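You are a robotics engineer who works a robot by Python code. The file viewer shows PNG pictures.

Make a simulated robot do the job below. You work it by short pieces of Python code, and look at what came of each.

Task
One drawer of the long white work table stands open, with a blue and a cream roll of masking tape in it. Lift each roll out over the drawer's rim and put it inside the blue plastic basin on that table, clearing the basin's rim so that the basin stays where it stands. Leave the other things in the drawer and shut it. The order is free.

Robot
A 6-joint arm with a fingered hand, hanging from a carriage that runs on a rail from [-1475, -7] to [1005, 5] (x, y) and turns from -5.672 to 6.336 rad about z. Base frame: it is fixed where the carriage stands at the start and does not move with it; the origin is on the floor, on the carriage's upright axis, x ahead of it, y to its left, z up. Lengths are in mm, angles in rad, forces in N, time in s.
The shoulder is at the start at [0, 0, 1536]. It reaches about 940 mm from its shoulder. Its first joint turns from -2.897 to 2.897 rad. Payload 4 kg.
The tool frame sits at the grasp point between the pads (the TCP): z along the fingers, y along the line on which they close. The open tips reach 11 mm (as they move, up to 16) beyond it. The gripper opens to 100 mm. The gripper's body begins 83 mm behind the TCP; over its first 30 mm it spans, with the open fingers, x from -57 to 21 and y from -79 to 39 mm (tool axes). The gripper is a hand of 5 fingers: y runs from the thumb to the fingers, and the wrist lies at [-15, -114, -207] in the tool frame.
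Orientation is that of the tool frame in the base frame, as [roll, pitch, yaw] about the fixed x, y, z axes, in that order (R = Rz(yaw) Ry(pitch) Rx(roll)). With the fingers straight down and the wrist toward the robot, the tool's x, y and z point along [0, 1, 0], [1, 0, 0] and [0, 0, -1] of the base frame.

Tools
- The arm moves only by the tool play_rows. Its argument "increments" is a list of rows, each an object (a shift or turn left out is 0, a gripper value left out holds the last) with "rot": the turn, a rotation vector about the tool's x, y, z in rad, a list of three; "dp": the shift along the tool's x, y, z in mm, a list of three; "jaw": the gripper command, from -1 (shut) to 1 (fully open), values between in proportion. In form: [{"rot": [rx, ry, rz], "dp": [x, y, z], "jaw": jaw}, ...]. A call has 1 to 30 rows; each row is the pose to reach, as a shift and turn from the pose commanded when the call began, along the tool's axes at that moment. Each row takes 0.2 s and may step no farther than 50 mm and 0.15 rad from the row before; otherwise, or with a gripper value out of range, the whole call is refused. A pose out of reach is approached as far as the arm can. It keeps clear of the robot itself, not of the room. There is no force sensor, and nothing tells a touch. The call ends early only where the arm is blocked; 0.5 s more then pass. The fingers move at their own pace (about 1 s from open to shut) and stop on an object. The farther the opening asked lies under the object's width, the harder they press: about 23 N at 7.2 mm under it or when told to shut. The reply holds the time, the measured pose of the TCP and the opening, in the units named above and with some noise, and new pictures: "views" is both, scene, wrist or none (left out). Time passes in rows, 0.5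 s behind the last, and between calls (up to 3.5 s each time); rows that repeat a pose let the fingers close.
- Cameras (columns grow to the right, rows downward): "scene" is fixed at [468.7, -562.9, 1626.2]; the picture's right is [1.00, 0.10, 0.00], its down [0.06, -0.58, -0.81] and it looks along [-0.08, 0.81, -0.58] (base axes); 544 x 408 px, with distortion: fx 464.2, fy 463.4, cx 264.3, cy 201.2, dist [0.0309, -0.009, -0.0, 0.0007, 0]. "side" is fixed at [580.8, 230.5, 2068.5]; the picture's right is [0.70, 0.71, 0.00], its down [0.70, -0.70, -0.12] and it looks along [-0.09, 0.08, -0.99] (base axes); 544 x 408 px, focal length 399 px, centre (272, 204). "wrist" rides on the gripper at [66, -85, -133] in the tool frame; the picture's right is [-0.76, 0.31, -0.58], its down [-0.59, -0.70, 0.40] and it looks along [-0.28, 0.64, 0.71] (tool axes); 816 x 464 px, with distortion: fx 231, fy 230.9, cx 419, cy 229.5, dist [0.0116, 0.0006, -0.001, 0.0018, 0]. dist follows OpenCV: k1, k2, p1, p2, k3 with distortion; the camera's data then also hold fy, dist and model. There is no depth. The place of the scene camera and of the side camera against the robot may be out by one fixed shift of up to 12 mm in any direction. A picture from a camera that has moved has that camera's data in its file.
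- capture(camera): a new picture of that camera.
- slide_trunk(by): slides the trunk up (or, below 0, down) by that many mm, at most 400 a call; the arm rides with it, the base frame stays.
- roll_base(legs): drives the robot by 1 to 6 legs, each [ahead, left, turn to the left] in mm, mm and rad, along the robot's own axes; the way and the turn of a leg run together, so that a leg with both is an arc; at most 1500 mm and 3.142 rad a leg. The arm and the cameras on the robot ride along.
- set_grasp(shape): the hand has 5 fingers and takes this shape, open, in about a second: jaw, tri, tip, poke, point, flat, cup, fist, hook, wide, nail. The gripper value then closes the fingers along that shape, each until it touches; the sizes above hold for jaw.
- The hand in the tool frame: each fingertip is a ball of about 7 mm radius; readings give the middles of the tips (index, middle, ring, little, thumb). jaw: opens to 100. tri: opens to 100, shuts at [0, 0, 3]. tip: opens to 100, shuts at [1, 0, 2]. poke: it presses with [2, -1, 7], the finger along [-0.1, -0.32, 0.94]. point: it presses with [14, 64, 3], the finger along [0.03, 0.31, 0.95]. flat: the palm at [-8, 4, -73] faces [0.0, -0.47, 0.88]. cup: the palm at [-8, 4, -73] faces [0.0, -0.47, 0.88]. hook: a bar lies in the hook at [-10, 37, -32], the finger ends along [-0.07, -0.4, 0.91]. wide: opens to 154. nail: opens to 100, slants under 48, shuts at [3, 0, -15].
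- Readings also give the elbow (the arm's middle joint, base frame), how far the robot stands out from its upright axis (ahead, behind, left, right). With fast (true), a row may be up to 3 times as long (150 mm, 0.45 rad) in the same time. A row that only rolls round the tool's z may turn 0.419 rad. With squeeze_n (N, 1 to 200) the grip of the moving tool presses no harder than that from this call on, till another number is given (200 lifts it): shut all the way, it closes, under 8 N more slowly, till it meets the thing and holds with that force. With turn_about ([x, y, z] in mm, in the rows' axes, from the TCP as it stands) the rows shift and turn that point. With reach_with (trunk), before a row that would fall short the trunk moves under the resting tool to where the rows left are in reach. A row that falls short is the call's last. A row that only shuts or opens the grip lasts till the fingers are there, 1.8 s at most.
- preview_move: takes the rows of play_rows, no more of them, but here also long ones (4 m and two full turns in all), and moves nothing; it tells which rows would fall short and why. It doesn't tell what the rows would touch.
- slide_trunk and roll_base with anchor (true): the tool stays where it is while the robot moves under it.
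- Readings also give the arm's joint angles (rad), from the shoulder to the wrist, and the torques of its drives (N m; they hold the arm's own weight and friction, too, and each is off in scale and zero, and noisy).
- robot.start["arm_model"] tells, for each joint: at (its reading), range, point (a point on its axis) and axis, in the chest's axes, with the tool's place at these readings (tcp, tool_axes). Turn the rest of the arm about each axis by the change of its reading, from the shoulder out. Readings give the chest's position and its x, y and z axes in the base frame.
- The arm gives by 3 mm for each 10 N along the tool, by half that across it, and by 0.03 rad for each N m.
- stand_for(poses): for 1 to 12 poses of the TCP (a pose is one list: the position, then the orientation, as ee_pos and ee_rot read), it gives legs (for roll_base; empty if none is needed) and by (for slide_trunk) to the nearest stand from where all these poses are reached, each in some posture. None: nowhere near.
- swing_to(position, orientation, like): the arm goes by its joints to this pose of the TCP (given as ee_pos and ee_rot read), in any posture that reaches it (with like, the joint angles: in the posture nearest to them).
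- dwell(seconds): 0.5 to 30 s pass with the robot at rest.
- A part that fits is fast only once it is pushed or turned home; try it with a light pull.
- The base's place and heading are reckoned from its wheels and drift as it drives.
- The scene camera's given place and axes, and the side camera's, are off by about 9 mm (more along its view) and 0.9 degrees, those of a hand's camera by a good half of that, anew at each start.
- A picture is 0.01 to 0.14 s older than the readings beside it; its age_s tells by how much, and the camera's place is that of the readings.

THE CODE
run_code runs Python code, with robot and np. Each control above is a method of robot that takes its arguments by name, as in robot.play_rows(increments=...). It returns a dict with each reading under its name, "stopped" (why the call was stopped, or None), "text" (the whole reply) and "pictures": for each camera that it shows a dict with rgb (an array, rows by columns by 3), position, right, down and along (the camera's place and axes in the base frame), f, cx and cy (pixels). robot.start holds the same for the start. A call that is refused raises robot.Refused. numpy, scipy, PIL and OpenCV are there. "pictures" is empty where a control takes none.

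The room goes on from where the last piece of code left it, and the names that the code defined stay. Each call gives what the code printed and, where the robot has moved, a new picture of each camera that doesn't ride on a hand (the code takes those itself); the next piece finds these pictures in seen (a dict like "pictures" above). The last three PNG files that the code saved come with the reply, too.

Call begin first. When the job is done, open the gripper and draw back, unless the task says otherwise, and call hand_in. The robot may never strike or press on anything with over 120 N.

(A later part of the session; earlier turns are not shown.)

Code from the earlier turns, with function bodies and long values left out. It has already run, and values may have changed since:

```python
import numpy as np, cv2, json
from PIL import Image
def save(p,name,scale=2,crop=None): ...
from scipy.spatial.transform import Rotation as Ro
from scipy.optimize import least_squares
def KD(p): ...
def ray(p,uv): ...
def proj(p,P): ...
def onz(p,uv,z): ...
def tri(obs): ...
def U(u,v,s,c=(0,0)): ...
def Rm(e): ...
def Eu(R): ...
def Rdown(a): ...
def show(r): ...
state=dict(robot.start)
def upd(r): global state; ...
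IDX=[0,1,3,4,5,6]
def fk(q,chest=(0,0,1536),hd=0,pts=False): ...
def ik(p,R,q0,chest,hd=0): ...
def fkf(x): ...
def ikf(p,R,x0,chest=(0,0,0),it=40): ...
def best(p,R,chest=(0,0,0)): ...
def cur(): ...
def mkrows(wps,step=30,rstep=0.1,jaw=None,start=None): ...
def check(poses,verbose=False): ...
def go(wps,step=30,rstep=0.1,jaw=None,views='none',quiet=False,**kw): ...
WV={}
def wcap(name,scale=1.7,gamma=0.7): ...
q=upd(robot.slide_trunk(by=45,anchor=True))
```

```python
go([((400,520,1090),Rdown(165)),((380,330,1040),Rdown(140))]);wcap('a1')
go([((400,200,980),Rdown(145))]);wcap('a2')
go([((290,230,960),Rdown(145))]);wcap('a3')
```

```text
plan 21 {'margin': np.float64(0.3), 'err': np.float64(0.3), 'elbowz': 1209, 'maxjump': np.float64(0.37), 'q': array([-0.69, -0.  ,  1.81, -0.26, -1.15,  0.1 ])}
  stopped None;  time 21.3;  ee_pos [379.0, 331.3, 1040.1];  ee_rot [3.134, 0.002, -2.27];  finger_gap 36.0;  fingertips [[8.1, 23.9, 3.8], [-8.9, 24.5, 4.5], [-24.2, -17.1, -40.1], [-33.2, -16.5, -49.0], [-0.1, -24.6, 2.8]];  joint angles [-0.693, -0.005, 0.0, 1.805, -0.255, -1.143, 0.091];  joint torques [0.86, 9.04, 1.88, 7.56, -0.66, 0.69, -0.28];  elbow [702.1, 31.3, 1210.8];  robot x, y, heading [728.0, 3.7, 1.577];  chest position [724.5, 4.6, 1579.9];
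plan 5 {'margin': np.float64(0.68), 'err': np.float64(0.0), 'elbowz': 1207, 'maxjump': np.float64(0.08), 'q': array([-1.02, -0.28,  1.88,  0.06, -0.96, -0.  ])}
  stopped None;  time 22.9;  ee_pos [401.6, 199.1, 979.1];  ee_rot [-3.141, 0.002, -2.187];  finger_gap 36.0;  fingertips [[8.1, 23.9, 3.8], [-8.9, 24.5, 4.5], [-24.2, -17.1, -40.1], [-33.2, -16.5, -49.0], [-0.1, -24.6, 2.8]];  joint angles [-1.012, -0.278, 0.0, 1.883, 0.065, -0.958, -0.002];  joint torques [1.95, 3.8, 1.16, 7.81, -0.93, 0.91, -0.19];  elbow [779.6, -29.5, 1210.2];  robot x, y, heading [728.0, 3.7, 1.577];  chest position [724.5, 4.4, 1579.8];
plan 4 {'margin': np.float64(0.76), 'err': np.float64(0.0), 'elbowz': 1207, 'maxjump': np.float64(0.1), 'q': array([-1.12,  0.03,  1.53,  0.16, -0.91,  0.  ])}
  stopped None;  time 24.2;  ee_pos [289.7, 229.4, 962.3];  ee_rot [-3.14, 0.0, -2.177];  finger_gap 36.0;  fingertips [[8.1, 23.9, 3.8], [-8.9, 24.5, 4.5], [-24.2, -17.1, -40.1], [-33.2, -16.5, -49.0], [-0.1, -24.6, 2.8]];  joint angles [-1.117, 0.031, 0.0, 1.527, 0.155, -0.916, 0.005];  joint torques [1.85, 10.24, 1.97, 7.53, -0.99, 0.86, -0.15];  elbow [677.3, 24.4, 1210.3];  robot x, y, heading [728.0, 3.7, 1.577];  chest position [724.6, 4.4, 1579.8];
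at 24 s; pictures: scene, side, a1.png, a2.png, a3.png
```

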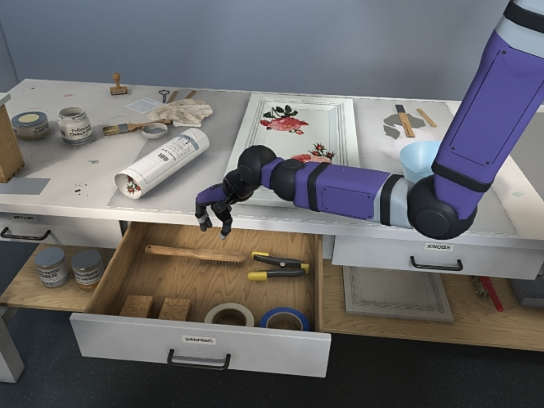

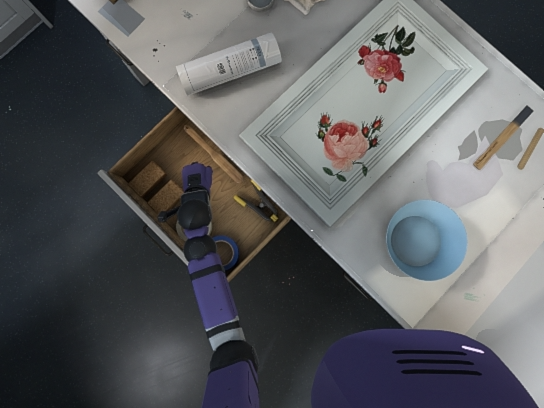

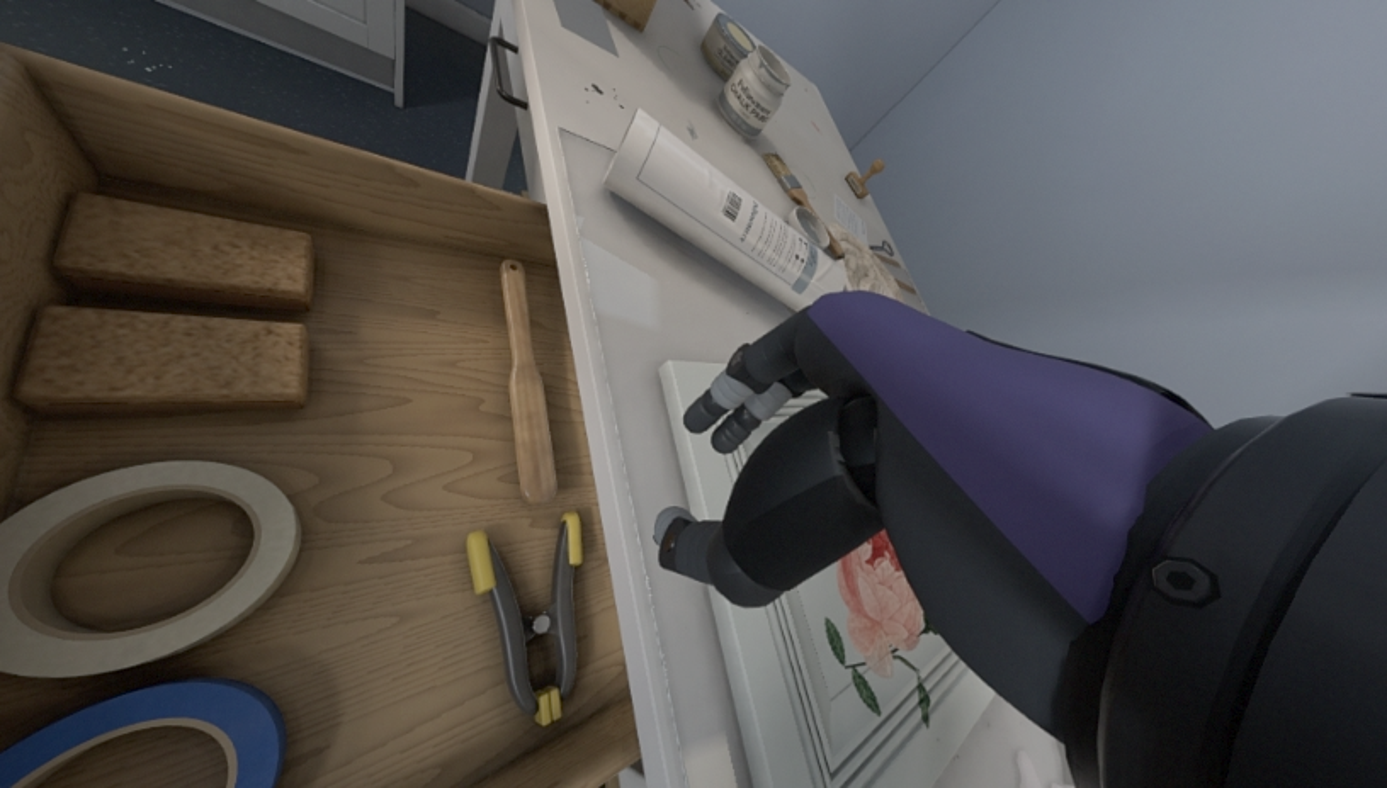

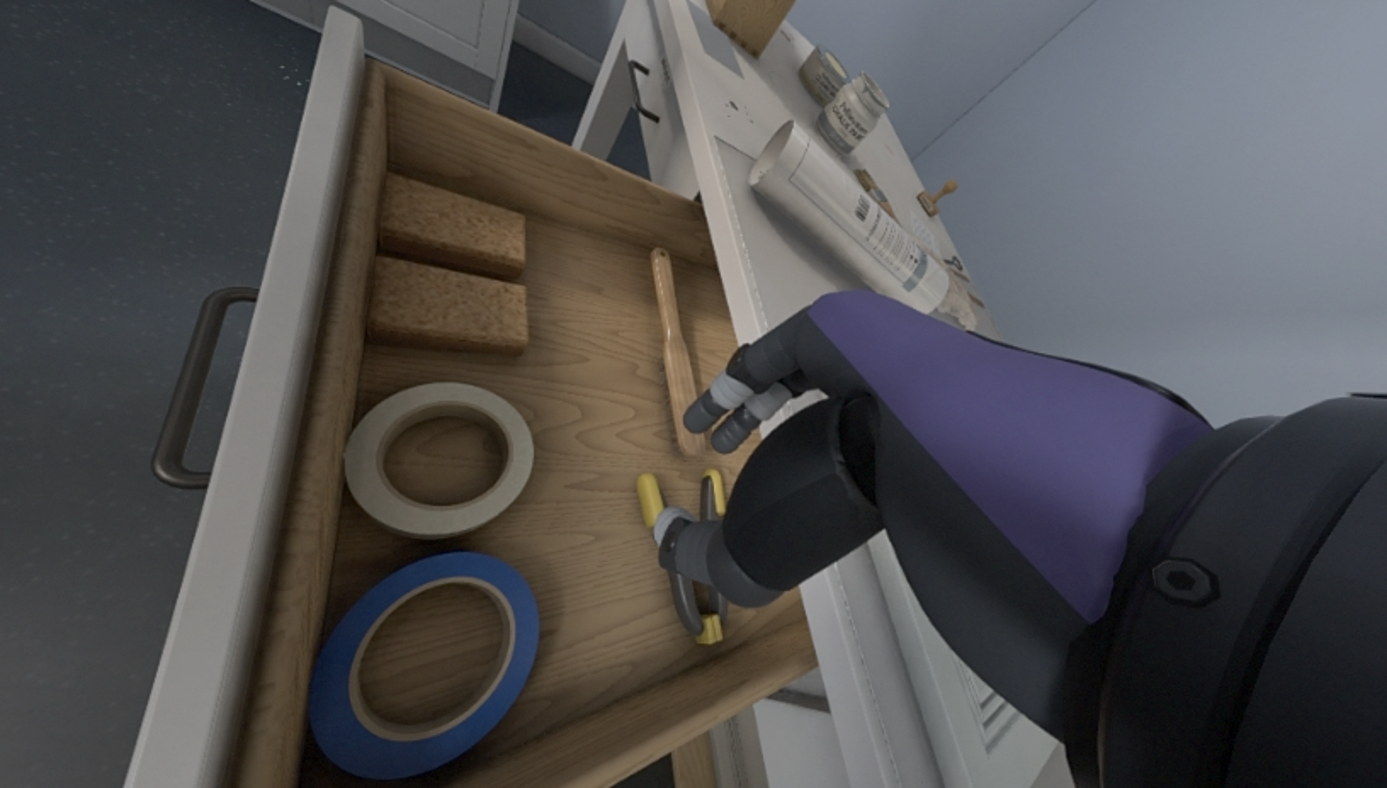

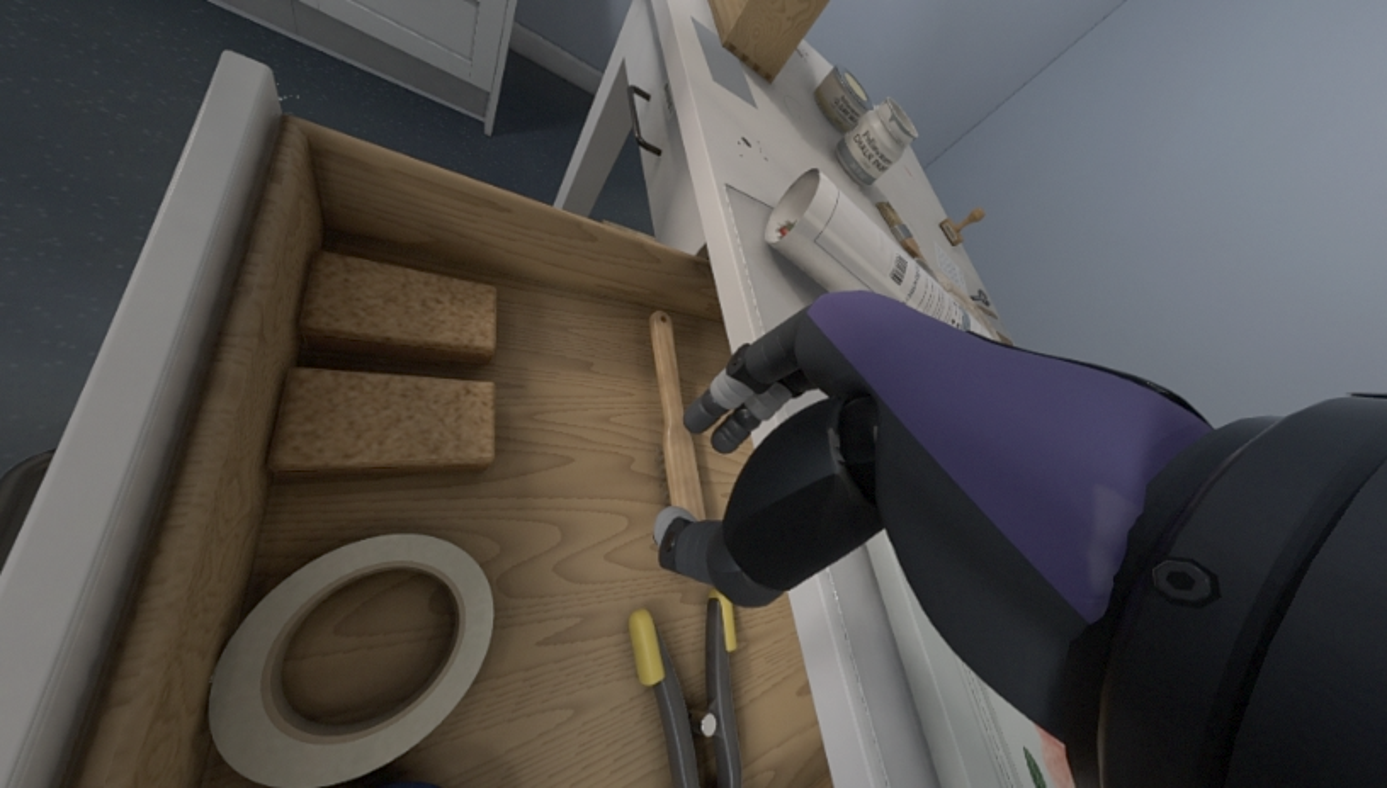

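```python
np.set_printoptions(precision=1)
def T3(**k): 
    X,e=tri([(WV[n],U(*uv,1.7)) for n,uv in k.items()]);return X,e
print('clamp pivot',T3(a1=(541,625),a3=(708,724)))
print('brush hole',T3(a1=(512,266),a2=(660,254),a3=(662,319)))
print('block2 corner',T3(a1=(305,324),a2=(526,286),a3=(494,382)))
print('block1 corner',T3(a1=(311,234),a2=(525,214),a3=(496,287)))
print('front top left outer',T3(a2=(331,6),a3=(225,50)))
print('floor corner',T3(a1=(101,176),a2=(388,167),a3=(324,232)))
print('cloth corner',T3(a1=(559,126),a2=(716,136),a3=(724,183)))
def circfit(obs,x0):
    def f(x):
        return np.concatenate([[np.linalg.norm(onz(p,uv,x[2])[:2]-x[:2])-x[3] for uv in pts] for p,pts in obs])
    o=least_squares(f,x0);return o.x,np.sqrt(np.mean(o.fun**2))
def P17(l): return [U(u,v,1.7) for u,v in l]
cre={'a1':[(180,460),(301,530),(60,678),(100,472),(270,484),(240,613)],'a2':[(447,382),(534,450),(435,536),(345,461),(375,406),(510,507)],'a3':[(405,533),(493,610),(209,700),(300,787),(290,573),(440,720)]}
print('cream',circfit([(WV[k],P17(v)) for k,v in cre.items()],[330,135,790,55]))
blu={'a1':[(200,678),(286,740),(80,712),(260,692)],'a2':[(462,551),(540,625),(385,779),(309,705),(355,603),(490,733)]}
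print('blue',circfit([(WV[k],P17(v)) for k,v in blu.items()],[450,135,790,55]))
p=WV['a2'];st=p['state'];tp=np.array(st['fingertips'])@Rm(st['ee_rot']).T+st['ee_pos']
im=cv2.resize((255*(p['rgb']/255.)**0.6).astype(np.uint8),None,fx=5,fy=5,interpolation=cv2.INTER_CUBIC)
for uv in proj(p,tp): cv2.circle(im,tuple(int((c+.5)*5) for c in uv),4,(255,0,0),-1)
Image.fromarray(im[900:1900,1700:2600]).save('tips.png')
Image.fromarray(im[1050:2320,800:1800]).save('rolls.png')
```

```text
clamp pivot (array([440.1, 321. , 780.6]), [1.0, 1.0])
brush hole (array([ 86.9, 326.1, 793.3]), [0.9, 2.1, 2.1])
block2 corner (array([172.7, 172. , 782.3]), [0.3, 1.1, 1.3])
block1 corner (array([ 85.3, 171.8, 785.2]), [0.3, 1.0, 0.8])
front top left outer (array([ 16.9,  28.2, 853.3]), [0.7, 0.7])
floor corner (array([ 43.5,  59.6, 751.9]), [2.1, 1.7, 1.1])
cloth corner (array([-18.7, 359.6, 897.6]), [1.2, 1.1, 0.6])
cream (array([333.5, 119.5, 778. ,  56.6]), np.float64(1.0033449985930245))
blue (array([459.7, 120.7, 771.8,  57.6]), np.float64(0.4889821186441443))
at 24 s; pictures: tips.png, rolls.png
```

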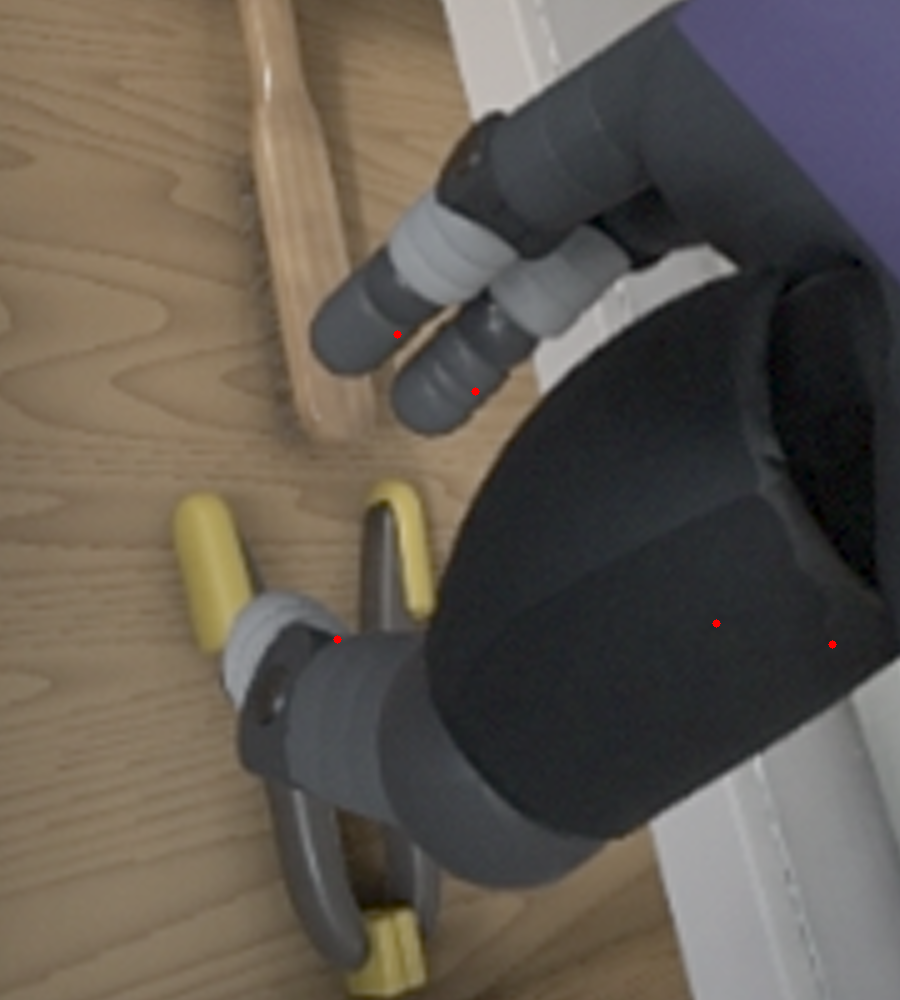

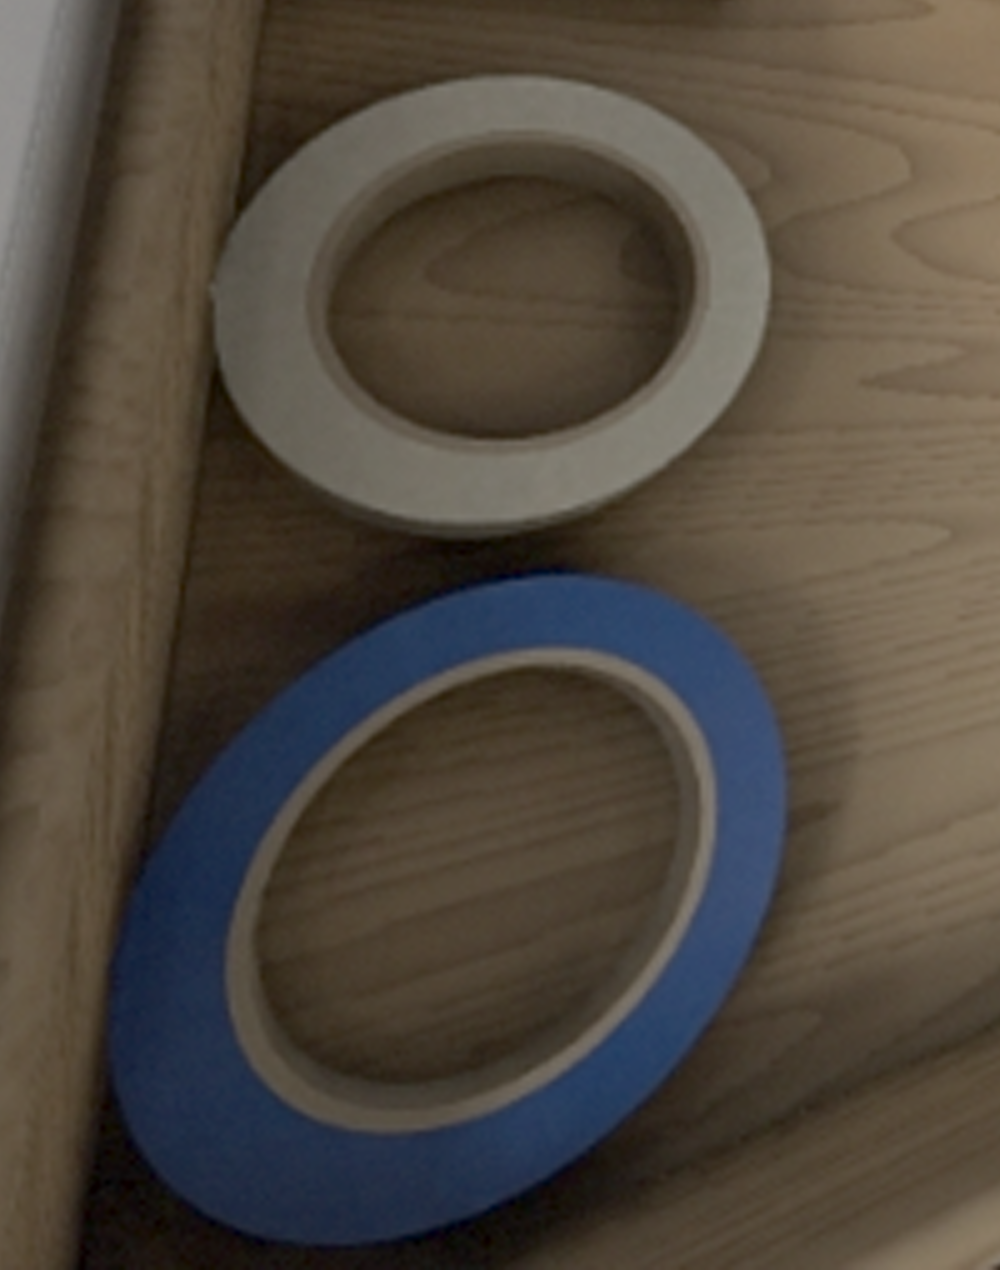

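```python
def tilt(R,rx=0,ry=0): return R@Ro.from_rotvec([rx,ry,0]).as_matrix()
go([((370,200,950),Rdown(120))],quiet=True);wcap('a4')
go([((380,170,950),Rdown(172))],quiet=True);wcap('a5')
go([((380,170,950),tilt(Rdown(150),0.3,0))],quiet=True);wcap('a6')
go([((380,170,950),tilt(Rdown(150),-0.3,0))],quiet=True);wcap('a7')
go([((400,150,950),tilt(Rdown(150),0,0.25))],quiet=True);wcap('a8')
go([((400,150,930),Rdown(145))],jaw=0.6);q=upd(robot.dwell(seconds=0.5));wcap('a9')
```

```text
plan 3 {'margin': np.float64(0.78), 'err': np.float64(0.0), 'elbowz': 1215, 'maxjump': np.float64(0.27), 'q': array([-1.3, -0.3,  1.8,  0.3, -0.8,  0.1])}
  stopped None;  time 33.4;  ee_pos [399.9, 149.8, 930.9];  ee_rot [-3.14, -0.001, -2.18];  finger_gap 79.8;  fingertips [[9.1, 45.1, 2.2], [-8.8, 47.4, 4.3], [-24.2, -17.1, -40.1], [-33.2, -16.5, -49.0], [0.1, -48.2, 4.2]];  joint angles [-1.246, -0.311, 0.0, 1.758, 0.25, -0.808, 0.052];  joint torques [1.67, 3.03, 2.01, 6.44, -0.78, 0.83, -0.31];  elbow [796.3, -21.0, 1215.5];  robot x, y, heading [728.0, 3.7, 1.577];  chest position [724.5, 4.5, 1579.8];
at 34 s; pictures: scene, side, a7.png, a8.png, a9.png
```

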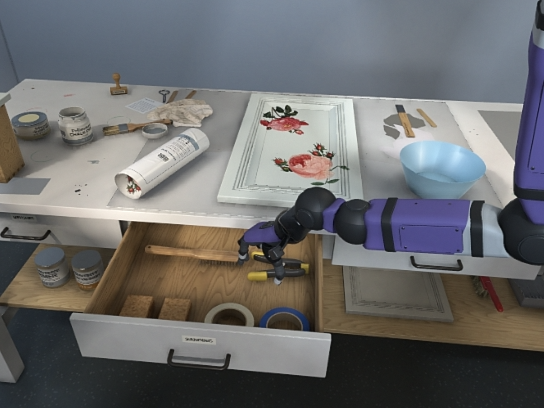

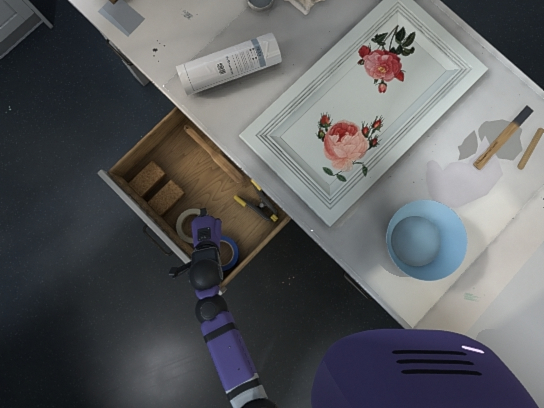

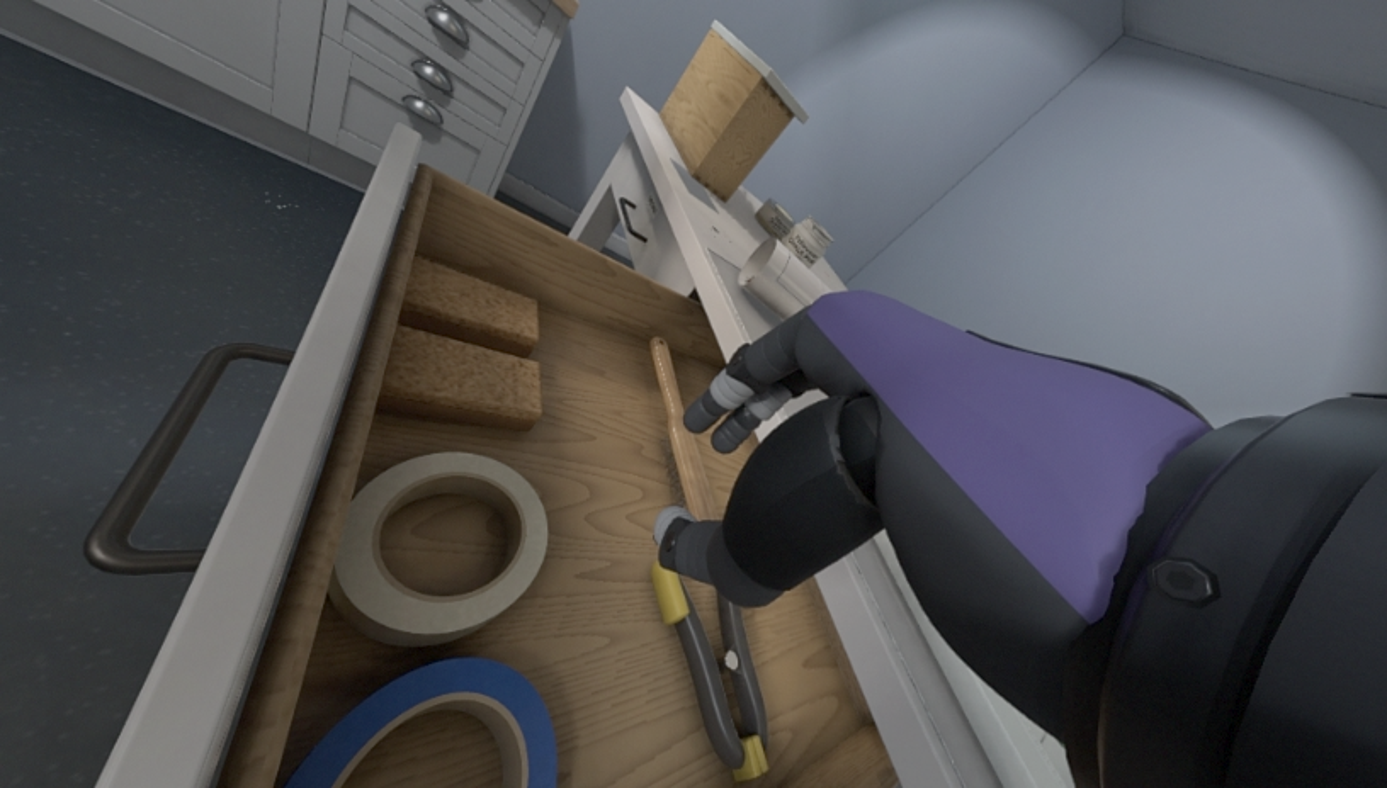

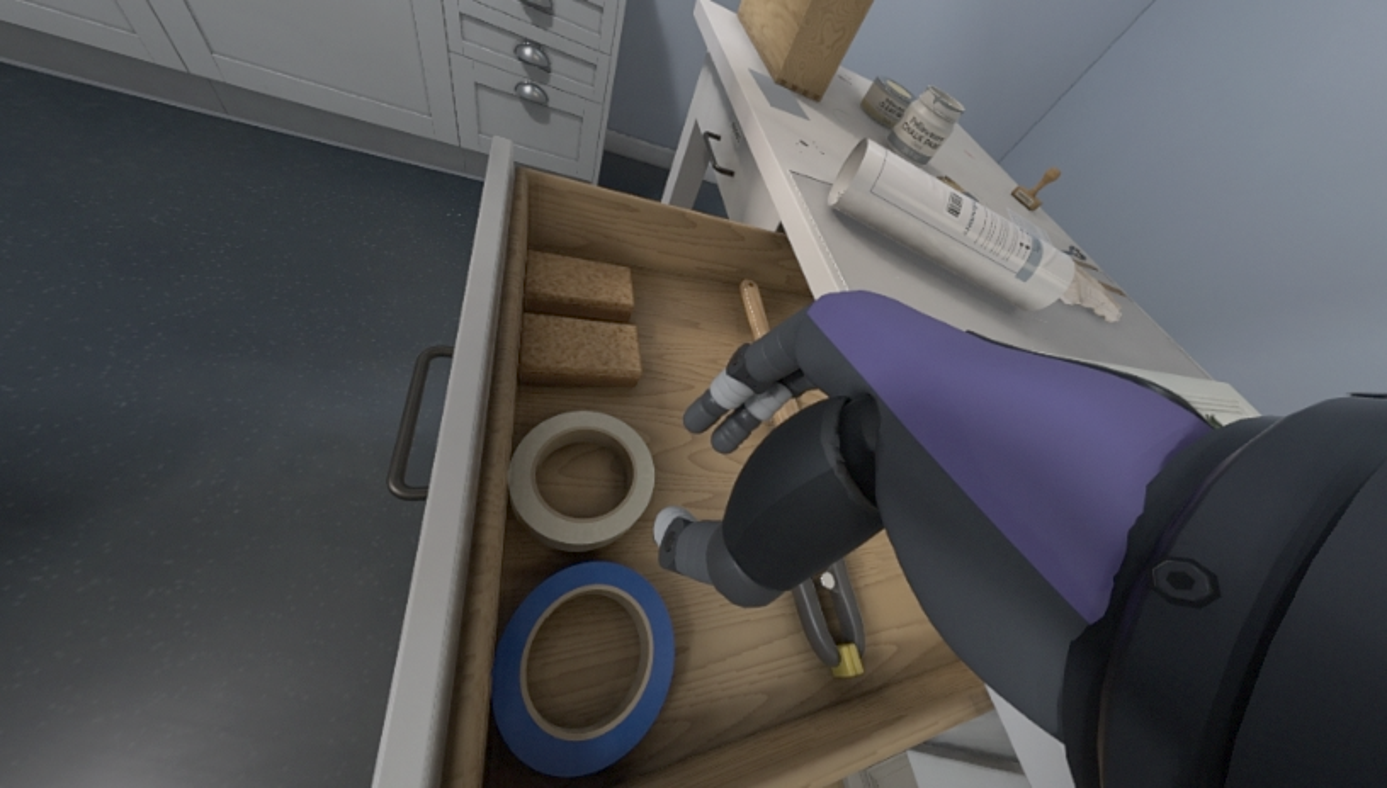

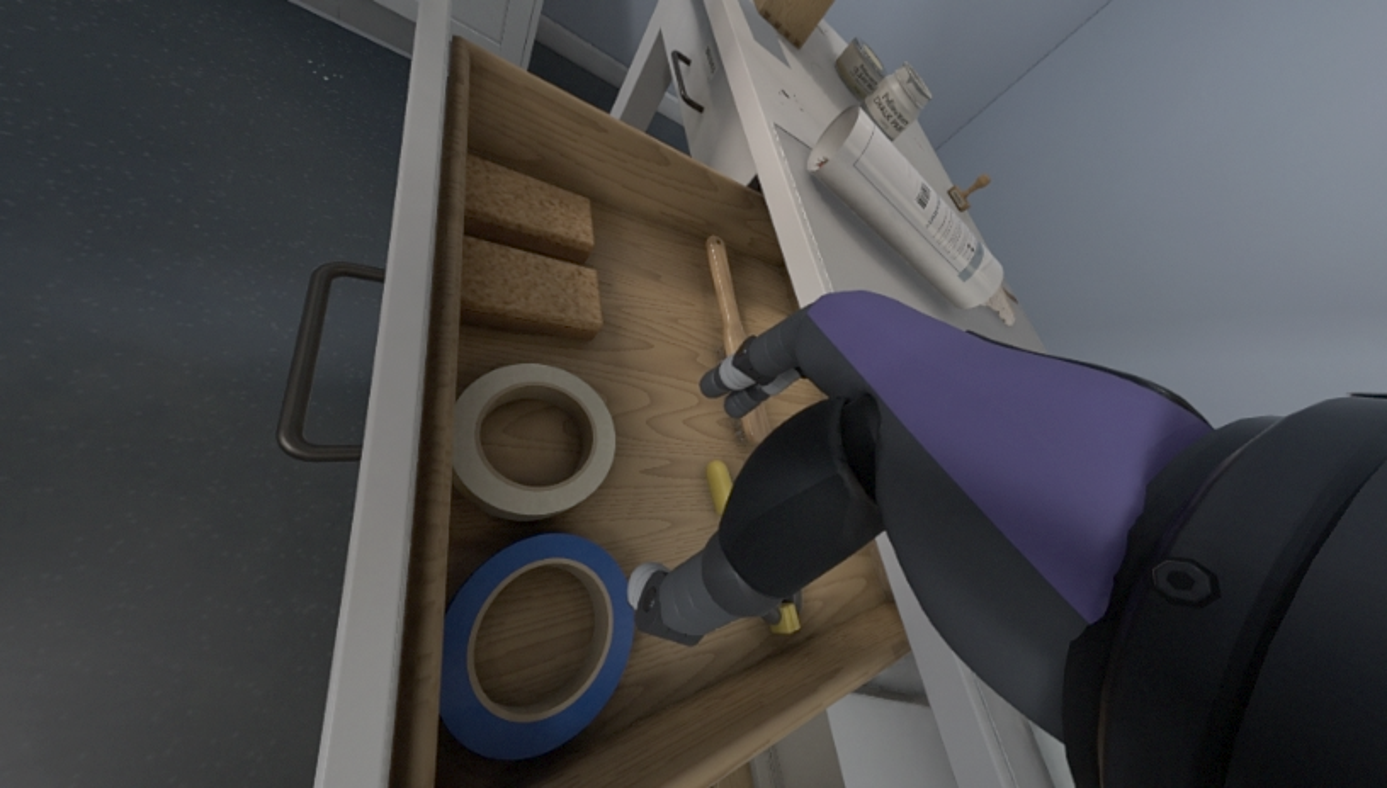

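```python
hm=np.full((464,816),255,np.uint8)
cv2.fillPoly(hm,[(np.array([(820,280),(900,280),(1220,400),(1387,380),(1387,788),(1040,788),(870,560),(760,625),(690,660),(615,620),(615,550),(640,490),(700,470),(670,420),(690,350)])/1.7).astype(np.int32)],0)
sift=cv2.SIFT_create(contrastThreshold=0.015)
def feats(p):
    g=cv2.cvtColor((255*(p['rgb']/255.)**0.6).astype(np.uint8),cv2.COLOR_RGB2GRAY)
    k,d=sift.detectAndCompute(g,hm)
    uv=np.array([a.pt for a in k])-0.25;K,D=KD(p)
    n=cv2.undistortPoints(uv.reshape(-1,1,2),K,D)[:,0]
    return np.c_[n,np.ones(len(n))],d
def CR(p):
    M=np.array([p['right'],p['down'],p['along']]).T;u,_,v=np.linalg.svd(M);return u@v
names=[f'a{i}' for i in range(1,10)]
FT={n:feats(WV[n]) for n in names}
def epi(Ra,ca,Rb,cb,xa,xb):
    da=xa@Ra.T;db=xb@Rb.T;t=cb-ca;t=t/np.linalg.norm(t)
    na=np.cross(t,da);nb=np.cross(t,db);e=np.sum(na*db,1)
    la=(nb@Ra)[:,:2];lb=(na@Rb)[:,:2]
    return 231*e/np.sqrt((la**2).sum(1)+(lb**2).sum(1))
M=[]
bf=cv2.BFMatcher()
for i,a in enumerate(names):
    for b in names[i+1:]:
        m=[x for x,y in bf.knnMatch(FT[a][1],FT[b][1],k=2) if x.distance<0.72*y.distance]
        xa=FT[a][0][[x.queryIdx for x in m]];xb=FT[b][0][[x.trainIdx for x in m]]
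        e=epi(CR(WV[a]),WV[a]['position'],CR(WV[b]),WV[b]['position'],xa,xb);ok=np.abs(e)<6
        M.append((a,b,xa[ok],xb[ok]))
print([len(m[2]) for m in M])
def cam(p,x,dx=None):
    R=CR(p);c=np.array(p['position'])+R@x[:3];R=R@Ro.from_rotvec(x[3:6]/1000).as_matrix()
    if dx is not None: c=c+dx[:3];R=Ro.from_rotvec(dx[3:]/1000).as_matrix()@R
    return R,c
def fixcam(p,x,dx=None):
    R,c=cam(p,x,dx);q=dict(p);q.update(position=c,right=R[:,0],down=R[:,1],along=R[:,2]);return q
tipobs=[('a2',0,U(347,340,5,(340,180))),('a2',1,U(426,401,5,(340,180))),('a9',0,U(711,386,1.7)),('a9',1,U(735,406,1.7))]
def tipw(n,i):
    st=WV[n]['state'];return Rm(st['ee_rot'])@np.array(st['fingertips'][i])+st['ee_pos']
def res(x,wt):
    C={n:cam(WV[n],x[:6],x[6+6*i:12+6*i]) for i,n in enumerate(names)}
    e=np.concatenate([epi(*C[a],*C[b],xa,xb) for a,b,xa,xb in M])/0.4
    e=np.sign(e)*np.sqrt(np.log1p(e**2))
    pr=[x[:3]/5,x[3:6]/9,(x[6:].reshape(-1,6)/np.array([.4,.4,.4,1.2,1.2,1.2])).ravel()]
    t=[wt*(proj(fixcam(WV[n],x[:6]),tipw(n,i))[0]-uv) for n,i,uv in tipobs]
    return np.concatenate([e]+pr+t)
for wt in [0,0.7]:
    o=least_squares(res,np.zeros(6+6*9),args=(wt,));print(wt,o.x[:6],o.cost,np.sqrt(np.diag(np.linalg.inv(o.jac.T@o.jac)))[:6])
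    print([proj(fixcam(WV[n],o.x[:6]),tipw(n,i))[0]-uv for n,i,uv in tipobs])
print(o.x[6:].reshape(-1,6))
```

```text
[49, 99, 49, 10, 30, 26, 29, 25, 115, 67, 81, 95, 64, 106, 90, 80, 60, 96, 44, 76, 55, 14, 93, 31, 30, 38, 48, 98, 141, 54, 39, 66, 65, 83, 94, 86]
0 [ 5.  -0.9  4.2 -6.1  2.3  2.8] 1075.3096304106482 [0.7 0.7 0.9 1.8 1.6 1.6]
[array([ 3.1, -1.1]), array([ 3.4, -1.7]), array([ 1.5, -0.6]), array([ 2.5, -1. ])]
0.7 [ 6.3 -1.6  3.6 -6.2  2.9  2.7] 1078.5736539551021 [0.5 0.5 0.9 1.8 1.5 1.6]
[array([ 1.3, -0.3]), array([ 1.6, -0.9]), array([-0.2,  0.2]), array([ 0.8, -0.3])]
[[-0.   0.4  0.   0.1 -0.6 -1.2]
 [ 0.1  0.7  0.3  2.3 -0.3  0.7]
 [ 0.5 -0.8  0.5  0.  -1.1 -0.5]
 [-0.6  0.2 -0.2  0.3  1.3  0.6]
 [-0.  -0.1 -0.2 -0.6  0.2 -0.4]
 [ 0.4  0.2 -0.2 -1.   0.8 -0.5]
 [-0.5 -0.2 -0.6 -0.6 -0.8  0.8]
 [ 0.1 -0.5 -0.4 -1.2 -0.6  0.9]
 [ 0.1  0.1  0.7  1.   0.2 -0.5]]
at 34 s; pictures: none, as the robot has not moved
```

```python
XC=o.x[:6].copy();XV=o.x[6:].reshape(-1,6)
WC={n:fixcam(WV[n],XC,XV[i]) for i,n in enumerate(names)}
def wcap(name,scale=1.7,gamma=0.7,sv=True):
    p=robot.capture(camera='wrist')['pictures']['wrist'];p['state']=state;WV[name]=p;WC[name]=fixcam(p,XC)
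    if sv: save({'rgb':(255*(np.asarray(p['rgb'])/255.)**gamma).astype(np.uint8)},name+'.png',scale)
    return WC[name]
def T3(**k): return tri([(WC[n],U(*uv,1.7)) for n,uv in k.items()])
print('clamp pivot',T3(a1=(541,625),a3=(708,724),a7=(731,660),a8=(827,580)))
print('brush hole',T3(a1=(512,266),a2=(660,254),a3=(662,319),a8=(749,285),a9=(716,241)))
print('floor corner',T3(a1=(101,176),a2=(388,167),a3=(324,232)))
print('cloth corner',T3(a1=(559,126),a2=(716,136),a3=(724,183),a8=(790,170),a9=(775,123)))
print('front top left outer',T3(a2=(331,6),a3=(225,50),a7=(397,123),a8=(494,137)))
from scipy.ndimage import map_coordinates,gaussian_filter
def circ(x,th): return np.c_[x[0]+x[3]*np.cos(th),x[1]+x[3]*np.sin(th),np.full(len(th),x[2])]
def edgepts(p,x,th,w=4,thr=2.0):
    im=gaussian_filter((255*(p['rgb']/255.)**0.6),(0.7,0.7,0))
    a=proj(p,circ(x,th));b=proj(p,circ(np.array(x)+[0,0,0,1],th));n=b-a;n/=np.linalg.norm(n,axis=1)[:,None]
    ss=np.arange(-w,w+.01,0.25);out=[]
    for c,d in zip(a,n):
        if not(6<c[0]<im.shape[1]-6 and 6<c[1]<im.shape[0]-6): continue
        if im.shape[1]==816 and hm[int(c[1]),int(c[0])]==0: continue
        P=c+ss[:,None]*d
        v=np.array([map_coordinates(im[...,k],[P[:,1],P[:,0]],order=1) for k in range(3)])
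        g=np.linalg.norm(v[:,4:]-v[:,:-4],axis=0);k=g.argmax()
        if g[k]>thr and 0<k<len(g)-1: out.append(P[k+2])
    return out
def refine(vs,x,ws=(6,3,2)):
    x=np.array(x,float);th=np.linspace(0,2*np.pi,60,endpoint=False)
    for w in ws:
        RS=[ray(WC[n],uv) for n in vs for uv in edgepts(WC[n],x,th,w)]
        O=np.array([a for a,b in RS]);D=np.array([b for a,b in RS])
        f=lambda x:np.linalg.norm((O+D*((x[2]-O[:,2])/D[:,2])[:,None])[:,:2]-x[:2],axis=1)-x[3]
        oo=least_squares(f,x,loss='cauchy',f_scale=0.7);x=oo.x
    return x,len(RS),np.median(np.abs(oo.fun))
cr=circfit([(WC[k],P17(v)) for k,v in cre.items()],[330,135,790,55])[0]
bl=circfit([(WC[k],P17(v)) for k,v in blu.items()],[450,135,790,55])[0]
cr,*i1=refine(names,cr);bl,*i2=refine(names,bl);print('cream',cr,i1,'blue',bl,i2)
cri,*i1=refine(names,np.r_[cr[:3],38],(3,2));bli,*i2=refine(names,np.r_[bl[:3],38],(3,2));print('inner',cri,i1,bli,i2)
def overlay(p,curves,name,scale=3,crop=None,gamma=0.6):
    im=cv2.resize((255*(p['rgb']/255.)**gamma).astype(np.uint8),None,fx=scale,fy=scale,interpolation=cv2.INTER_CUBIC)
    for P,col in curves:
        for uv in proj(p,P):
            if np.abs(uv).max()<5000: cv2.circle(im,tuple(int(round((c+.5)*scale-.5)) for c in uv),2,col,-1)
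    if crop: im=im[int(crop[1]*scale):int(crop[3]*scale),int(crop[0]*scale):int(crop[2]*scale)]
    Image.fromarray(im).save(name)
th=np.linspace(0,2*np.pi,40,endpoint=False)
cv=[(circ(c,th),(255,0,0)) for c in (cr,bl)]+[(circ(np.r_[c[:2],c[2]-24,r_],th),(0,255,0)) for c in (cr,bl) for r_ in (38,)]
overlay(WC['a9'],cv,'o1.png',5,(230,200,420,464));overlay(WC['a7'],cv,'o2.png',5,(150,240,360,464))
```

```text
clamp pivot (array([441.5, 327.8, 782.7]), [0.6, 0.3, 0.1, 0.2])
brush hole (array([ 87.6, 336. , 794. ]), [0.5, 1.1, 1.0, 0.3, 0.8])
floor corner (array([ 43.1,  69.7, 752.6]), [1.9, 2.0, 0.6])
cloth corner (array([-16.8, 370. , 898.6]), [1.0, 1.1, 2.1, 0.3, 1.6])
front top left outer (array([ 21.9,  39.4, 858. ]), [0.3, 0.4, 0.4, 0.5])
cream [334.2 127.5 783.2  55.8] [504, np.float64(0.23562296654900194)] blue [458.5 127.9 784.   55.8] [332, np.float64(0.2078162375037138)]
inner [334.2 127.5 783.2  37.6] [523, np.float64(0.22631965132868004)] [458.6 127.9 783.8  37.6] [368, np.float64(0.2213145380635595)]
at 34 s; pictures: o1.png, o2.png
```

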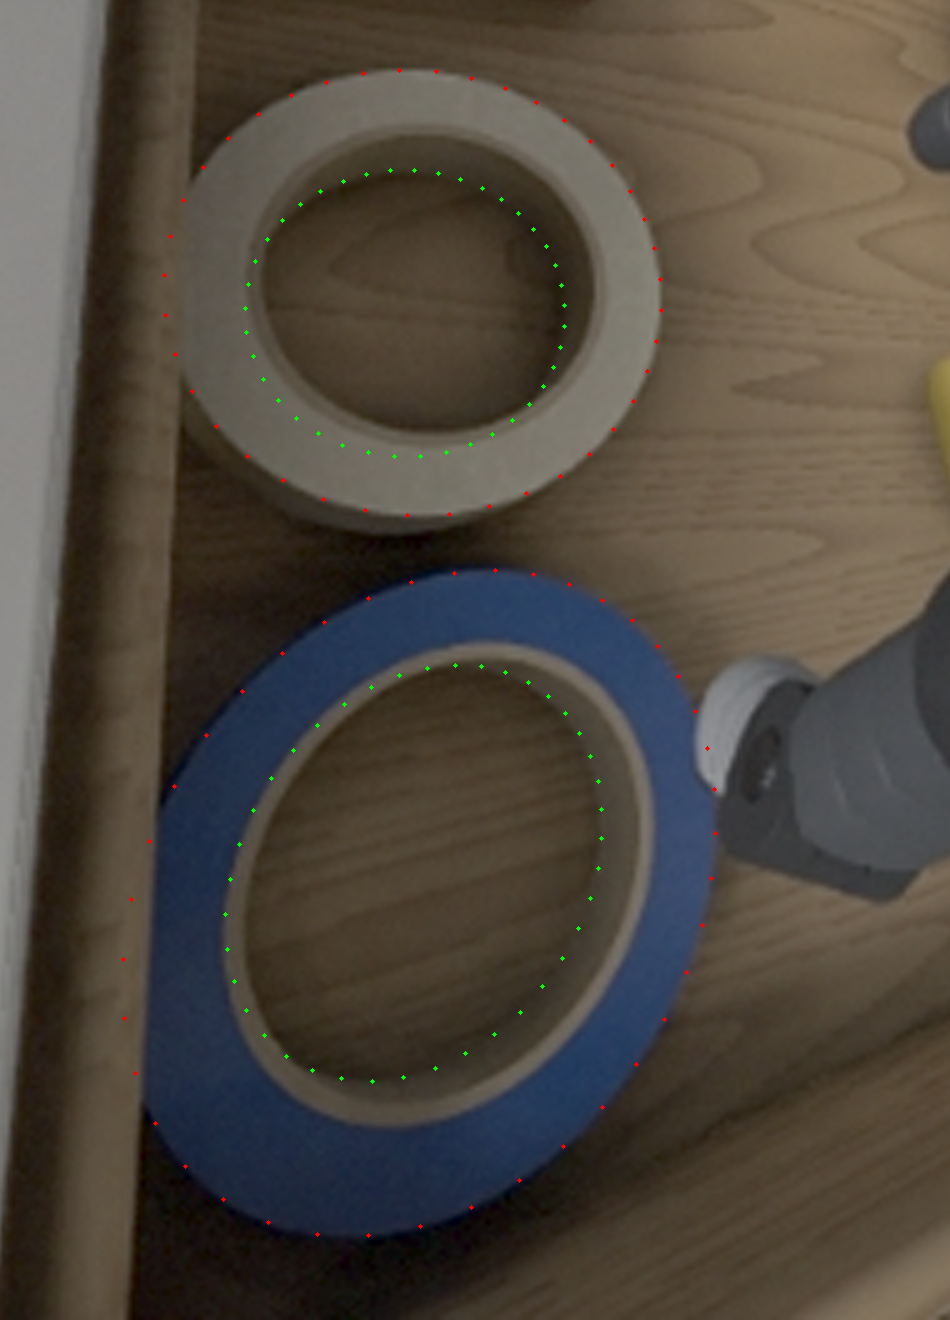

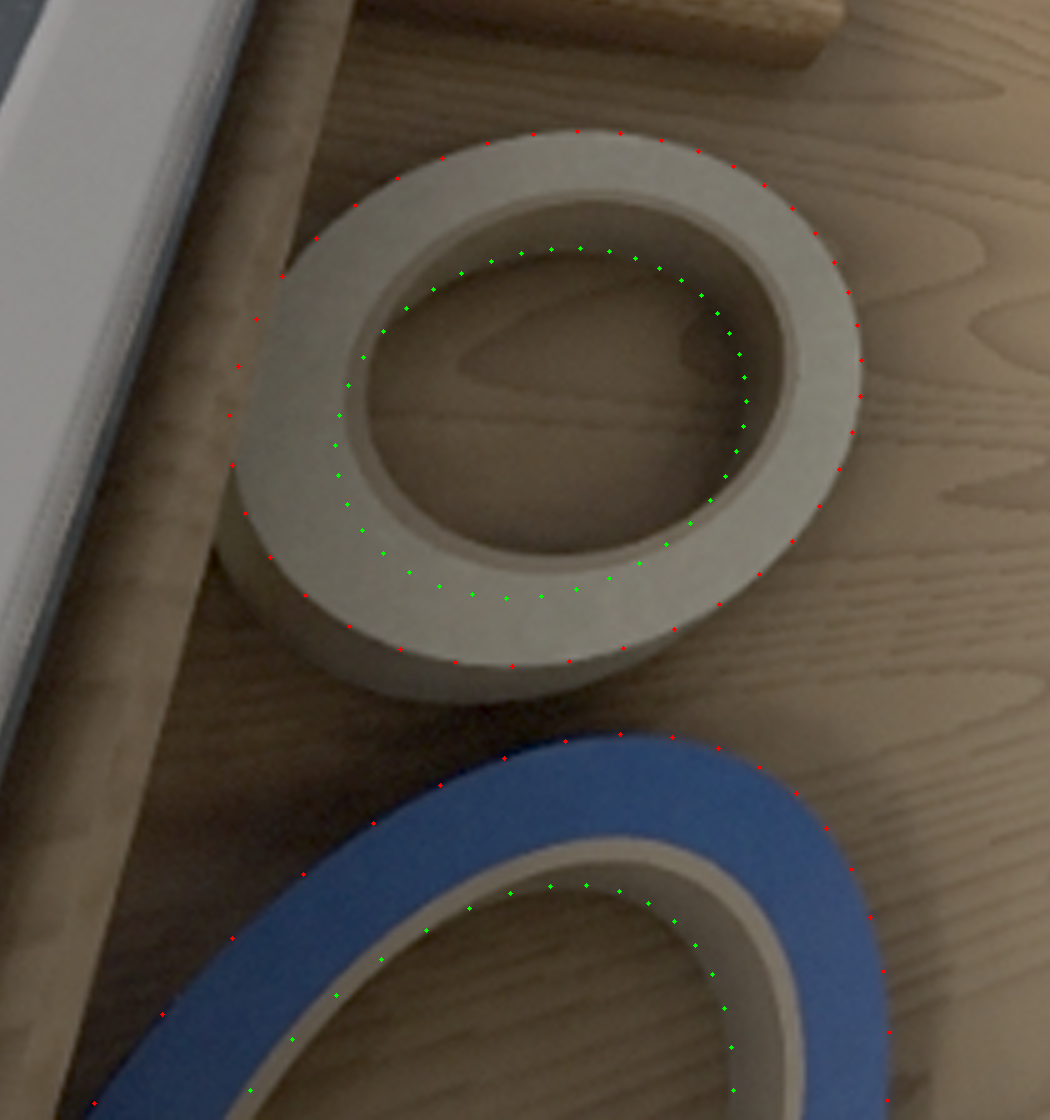

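```python
go([((400,220,1030),Rdown(145)),((560,450,1070),Rdown(112)),((760,540,1080),Rdown(88))],step=40,jaw=-0.2);wcap('b1')
go([((900,560,1080),Rdown(75))],quiet=True);wcap('b2')
go([((900,660,1080),Rdown(75))],quiet=True);wcap('b3')
```

```text
plan 18 {'margin': np.float64(0.54), 'err': np.float64(0.1), 'elbowz': 1207, 'maxjump': np.float64(0.11), 'q': array([ 0.2,  0.2,  1.7, -0.2, -1.2,  0.1])}
  stopped None;  time 38.1;  ee_pos [759.1, 540.1, 1079.6];  ee_rot [-3.135, 0.001, 3.109];  finger_gap 39.3;  fingertips [[8.4, 26.8, 5.1], [-9.2, 26.8, 3.9], [-24.2, -17.1, -40.1], [-33.2, -16.5, -49.0], [0.3, -27.4, 2.9]];  joint angles [0.15, 0.182, 0.0, 1.7, -0.204, -1.237, 0.105];  joint torques [1.72, 12.34, 1.45, 7.63, -0.94, 0.73, -0.12];  elbow [741.4, 106.2, 1221.8];  robot x, y, heading [728.0, 3.7, 1.577];  chest position [724.5, 4.5, 1579.8];
at 41 s; pictures: scene, side, b1.png, b2.png, b3.png
```

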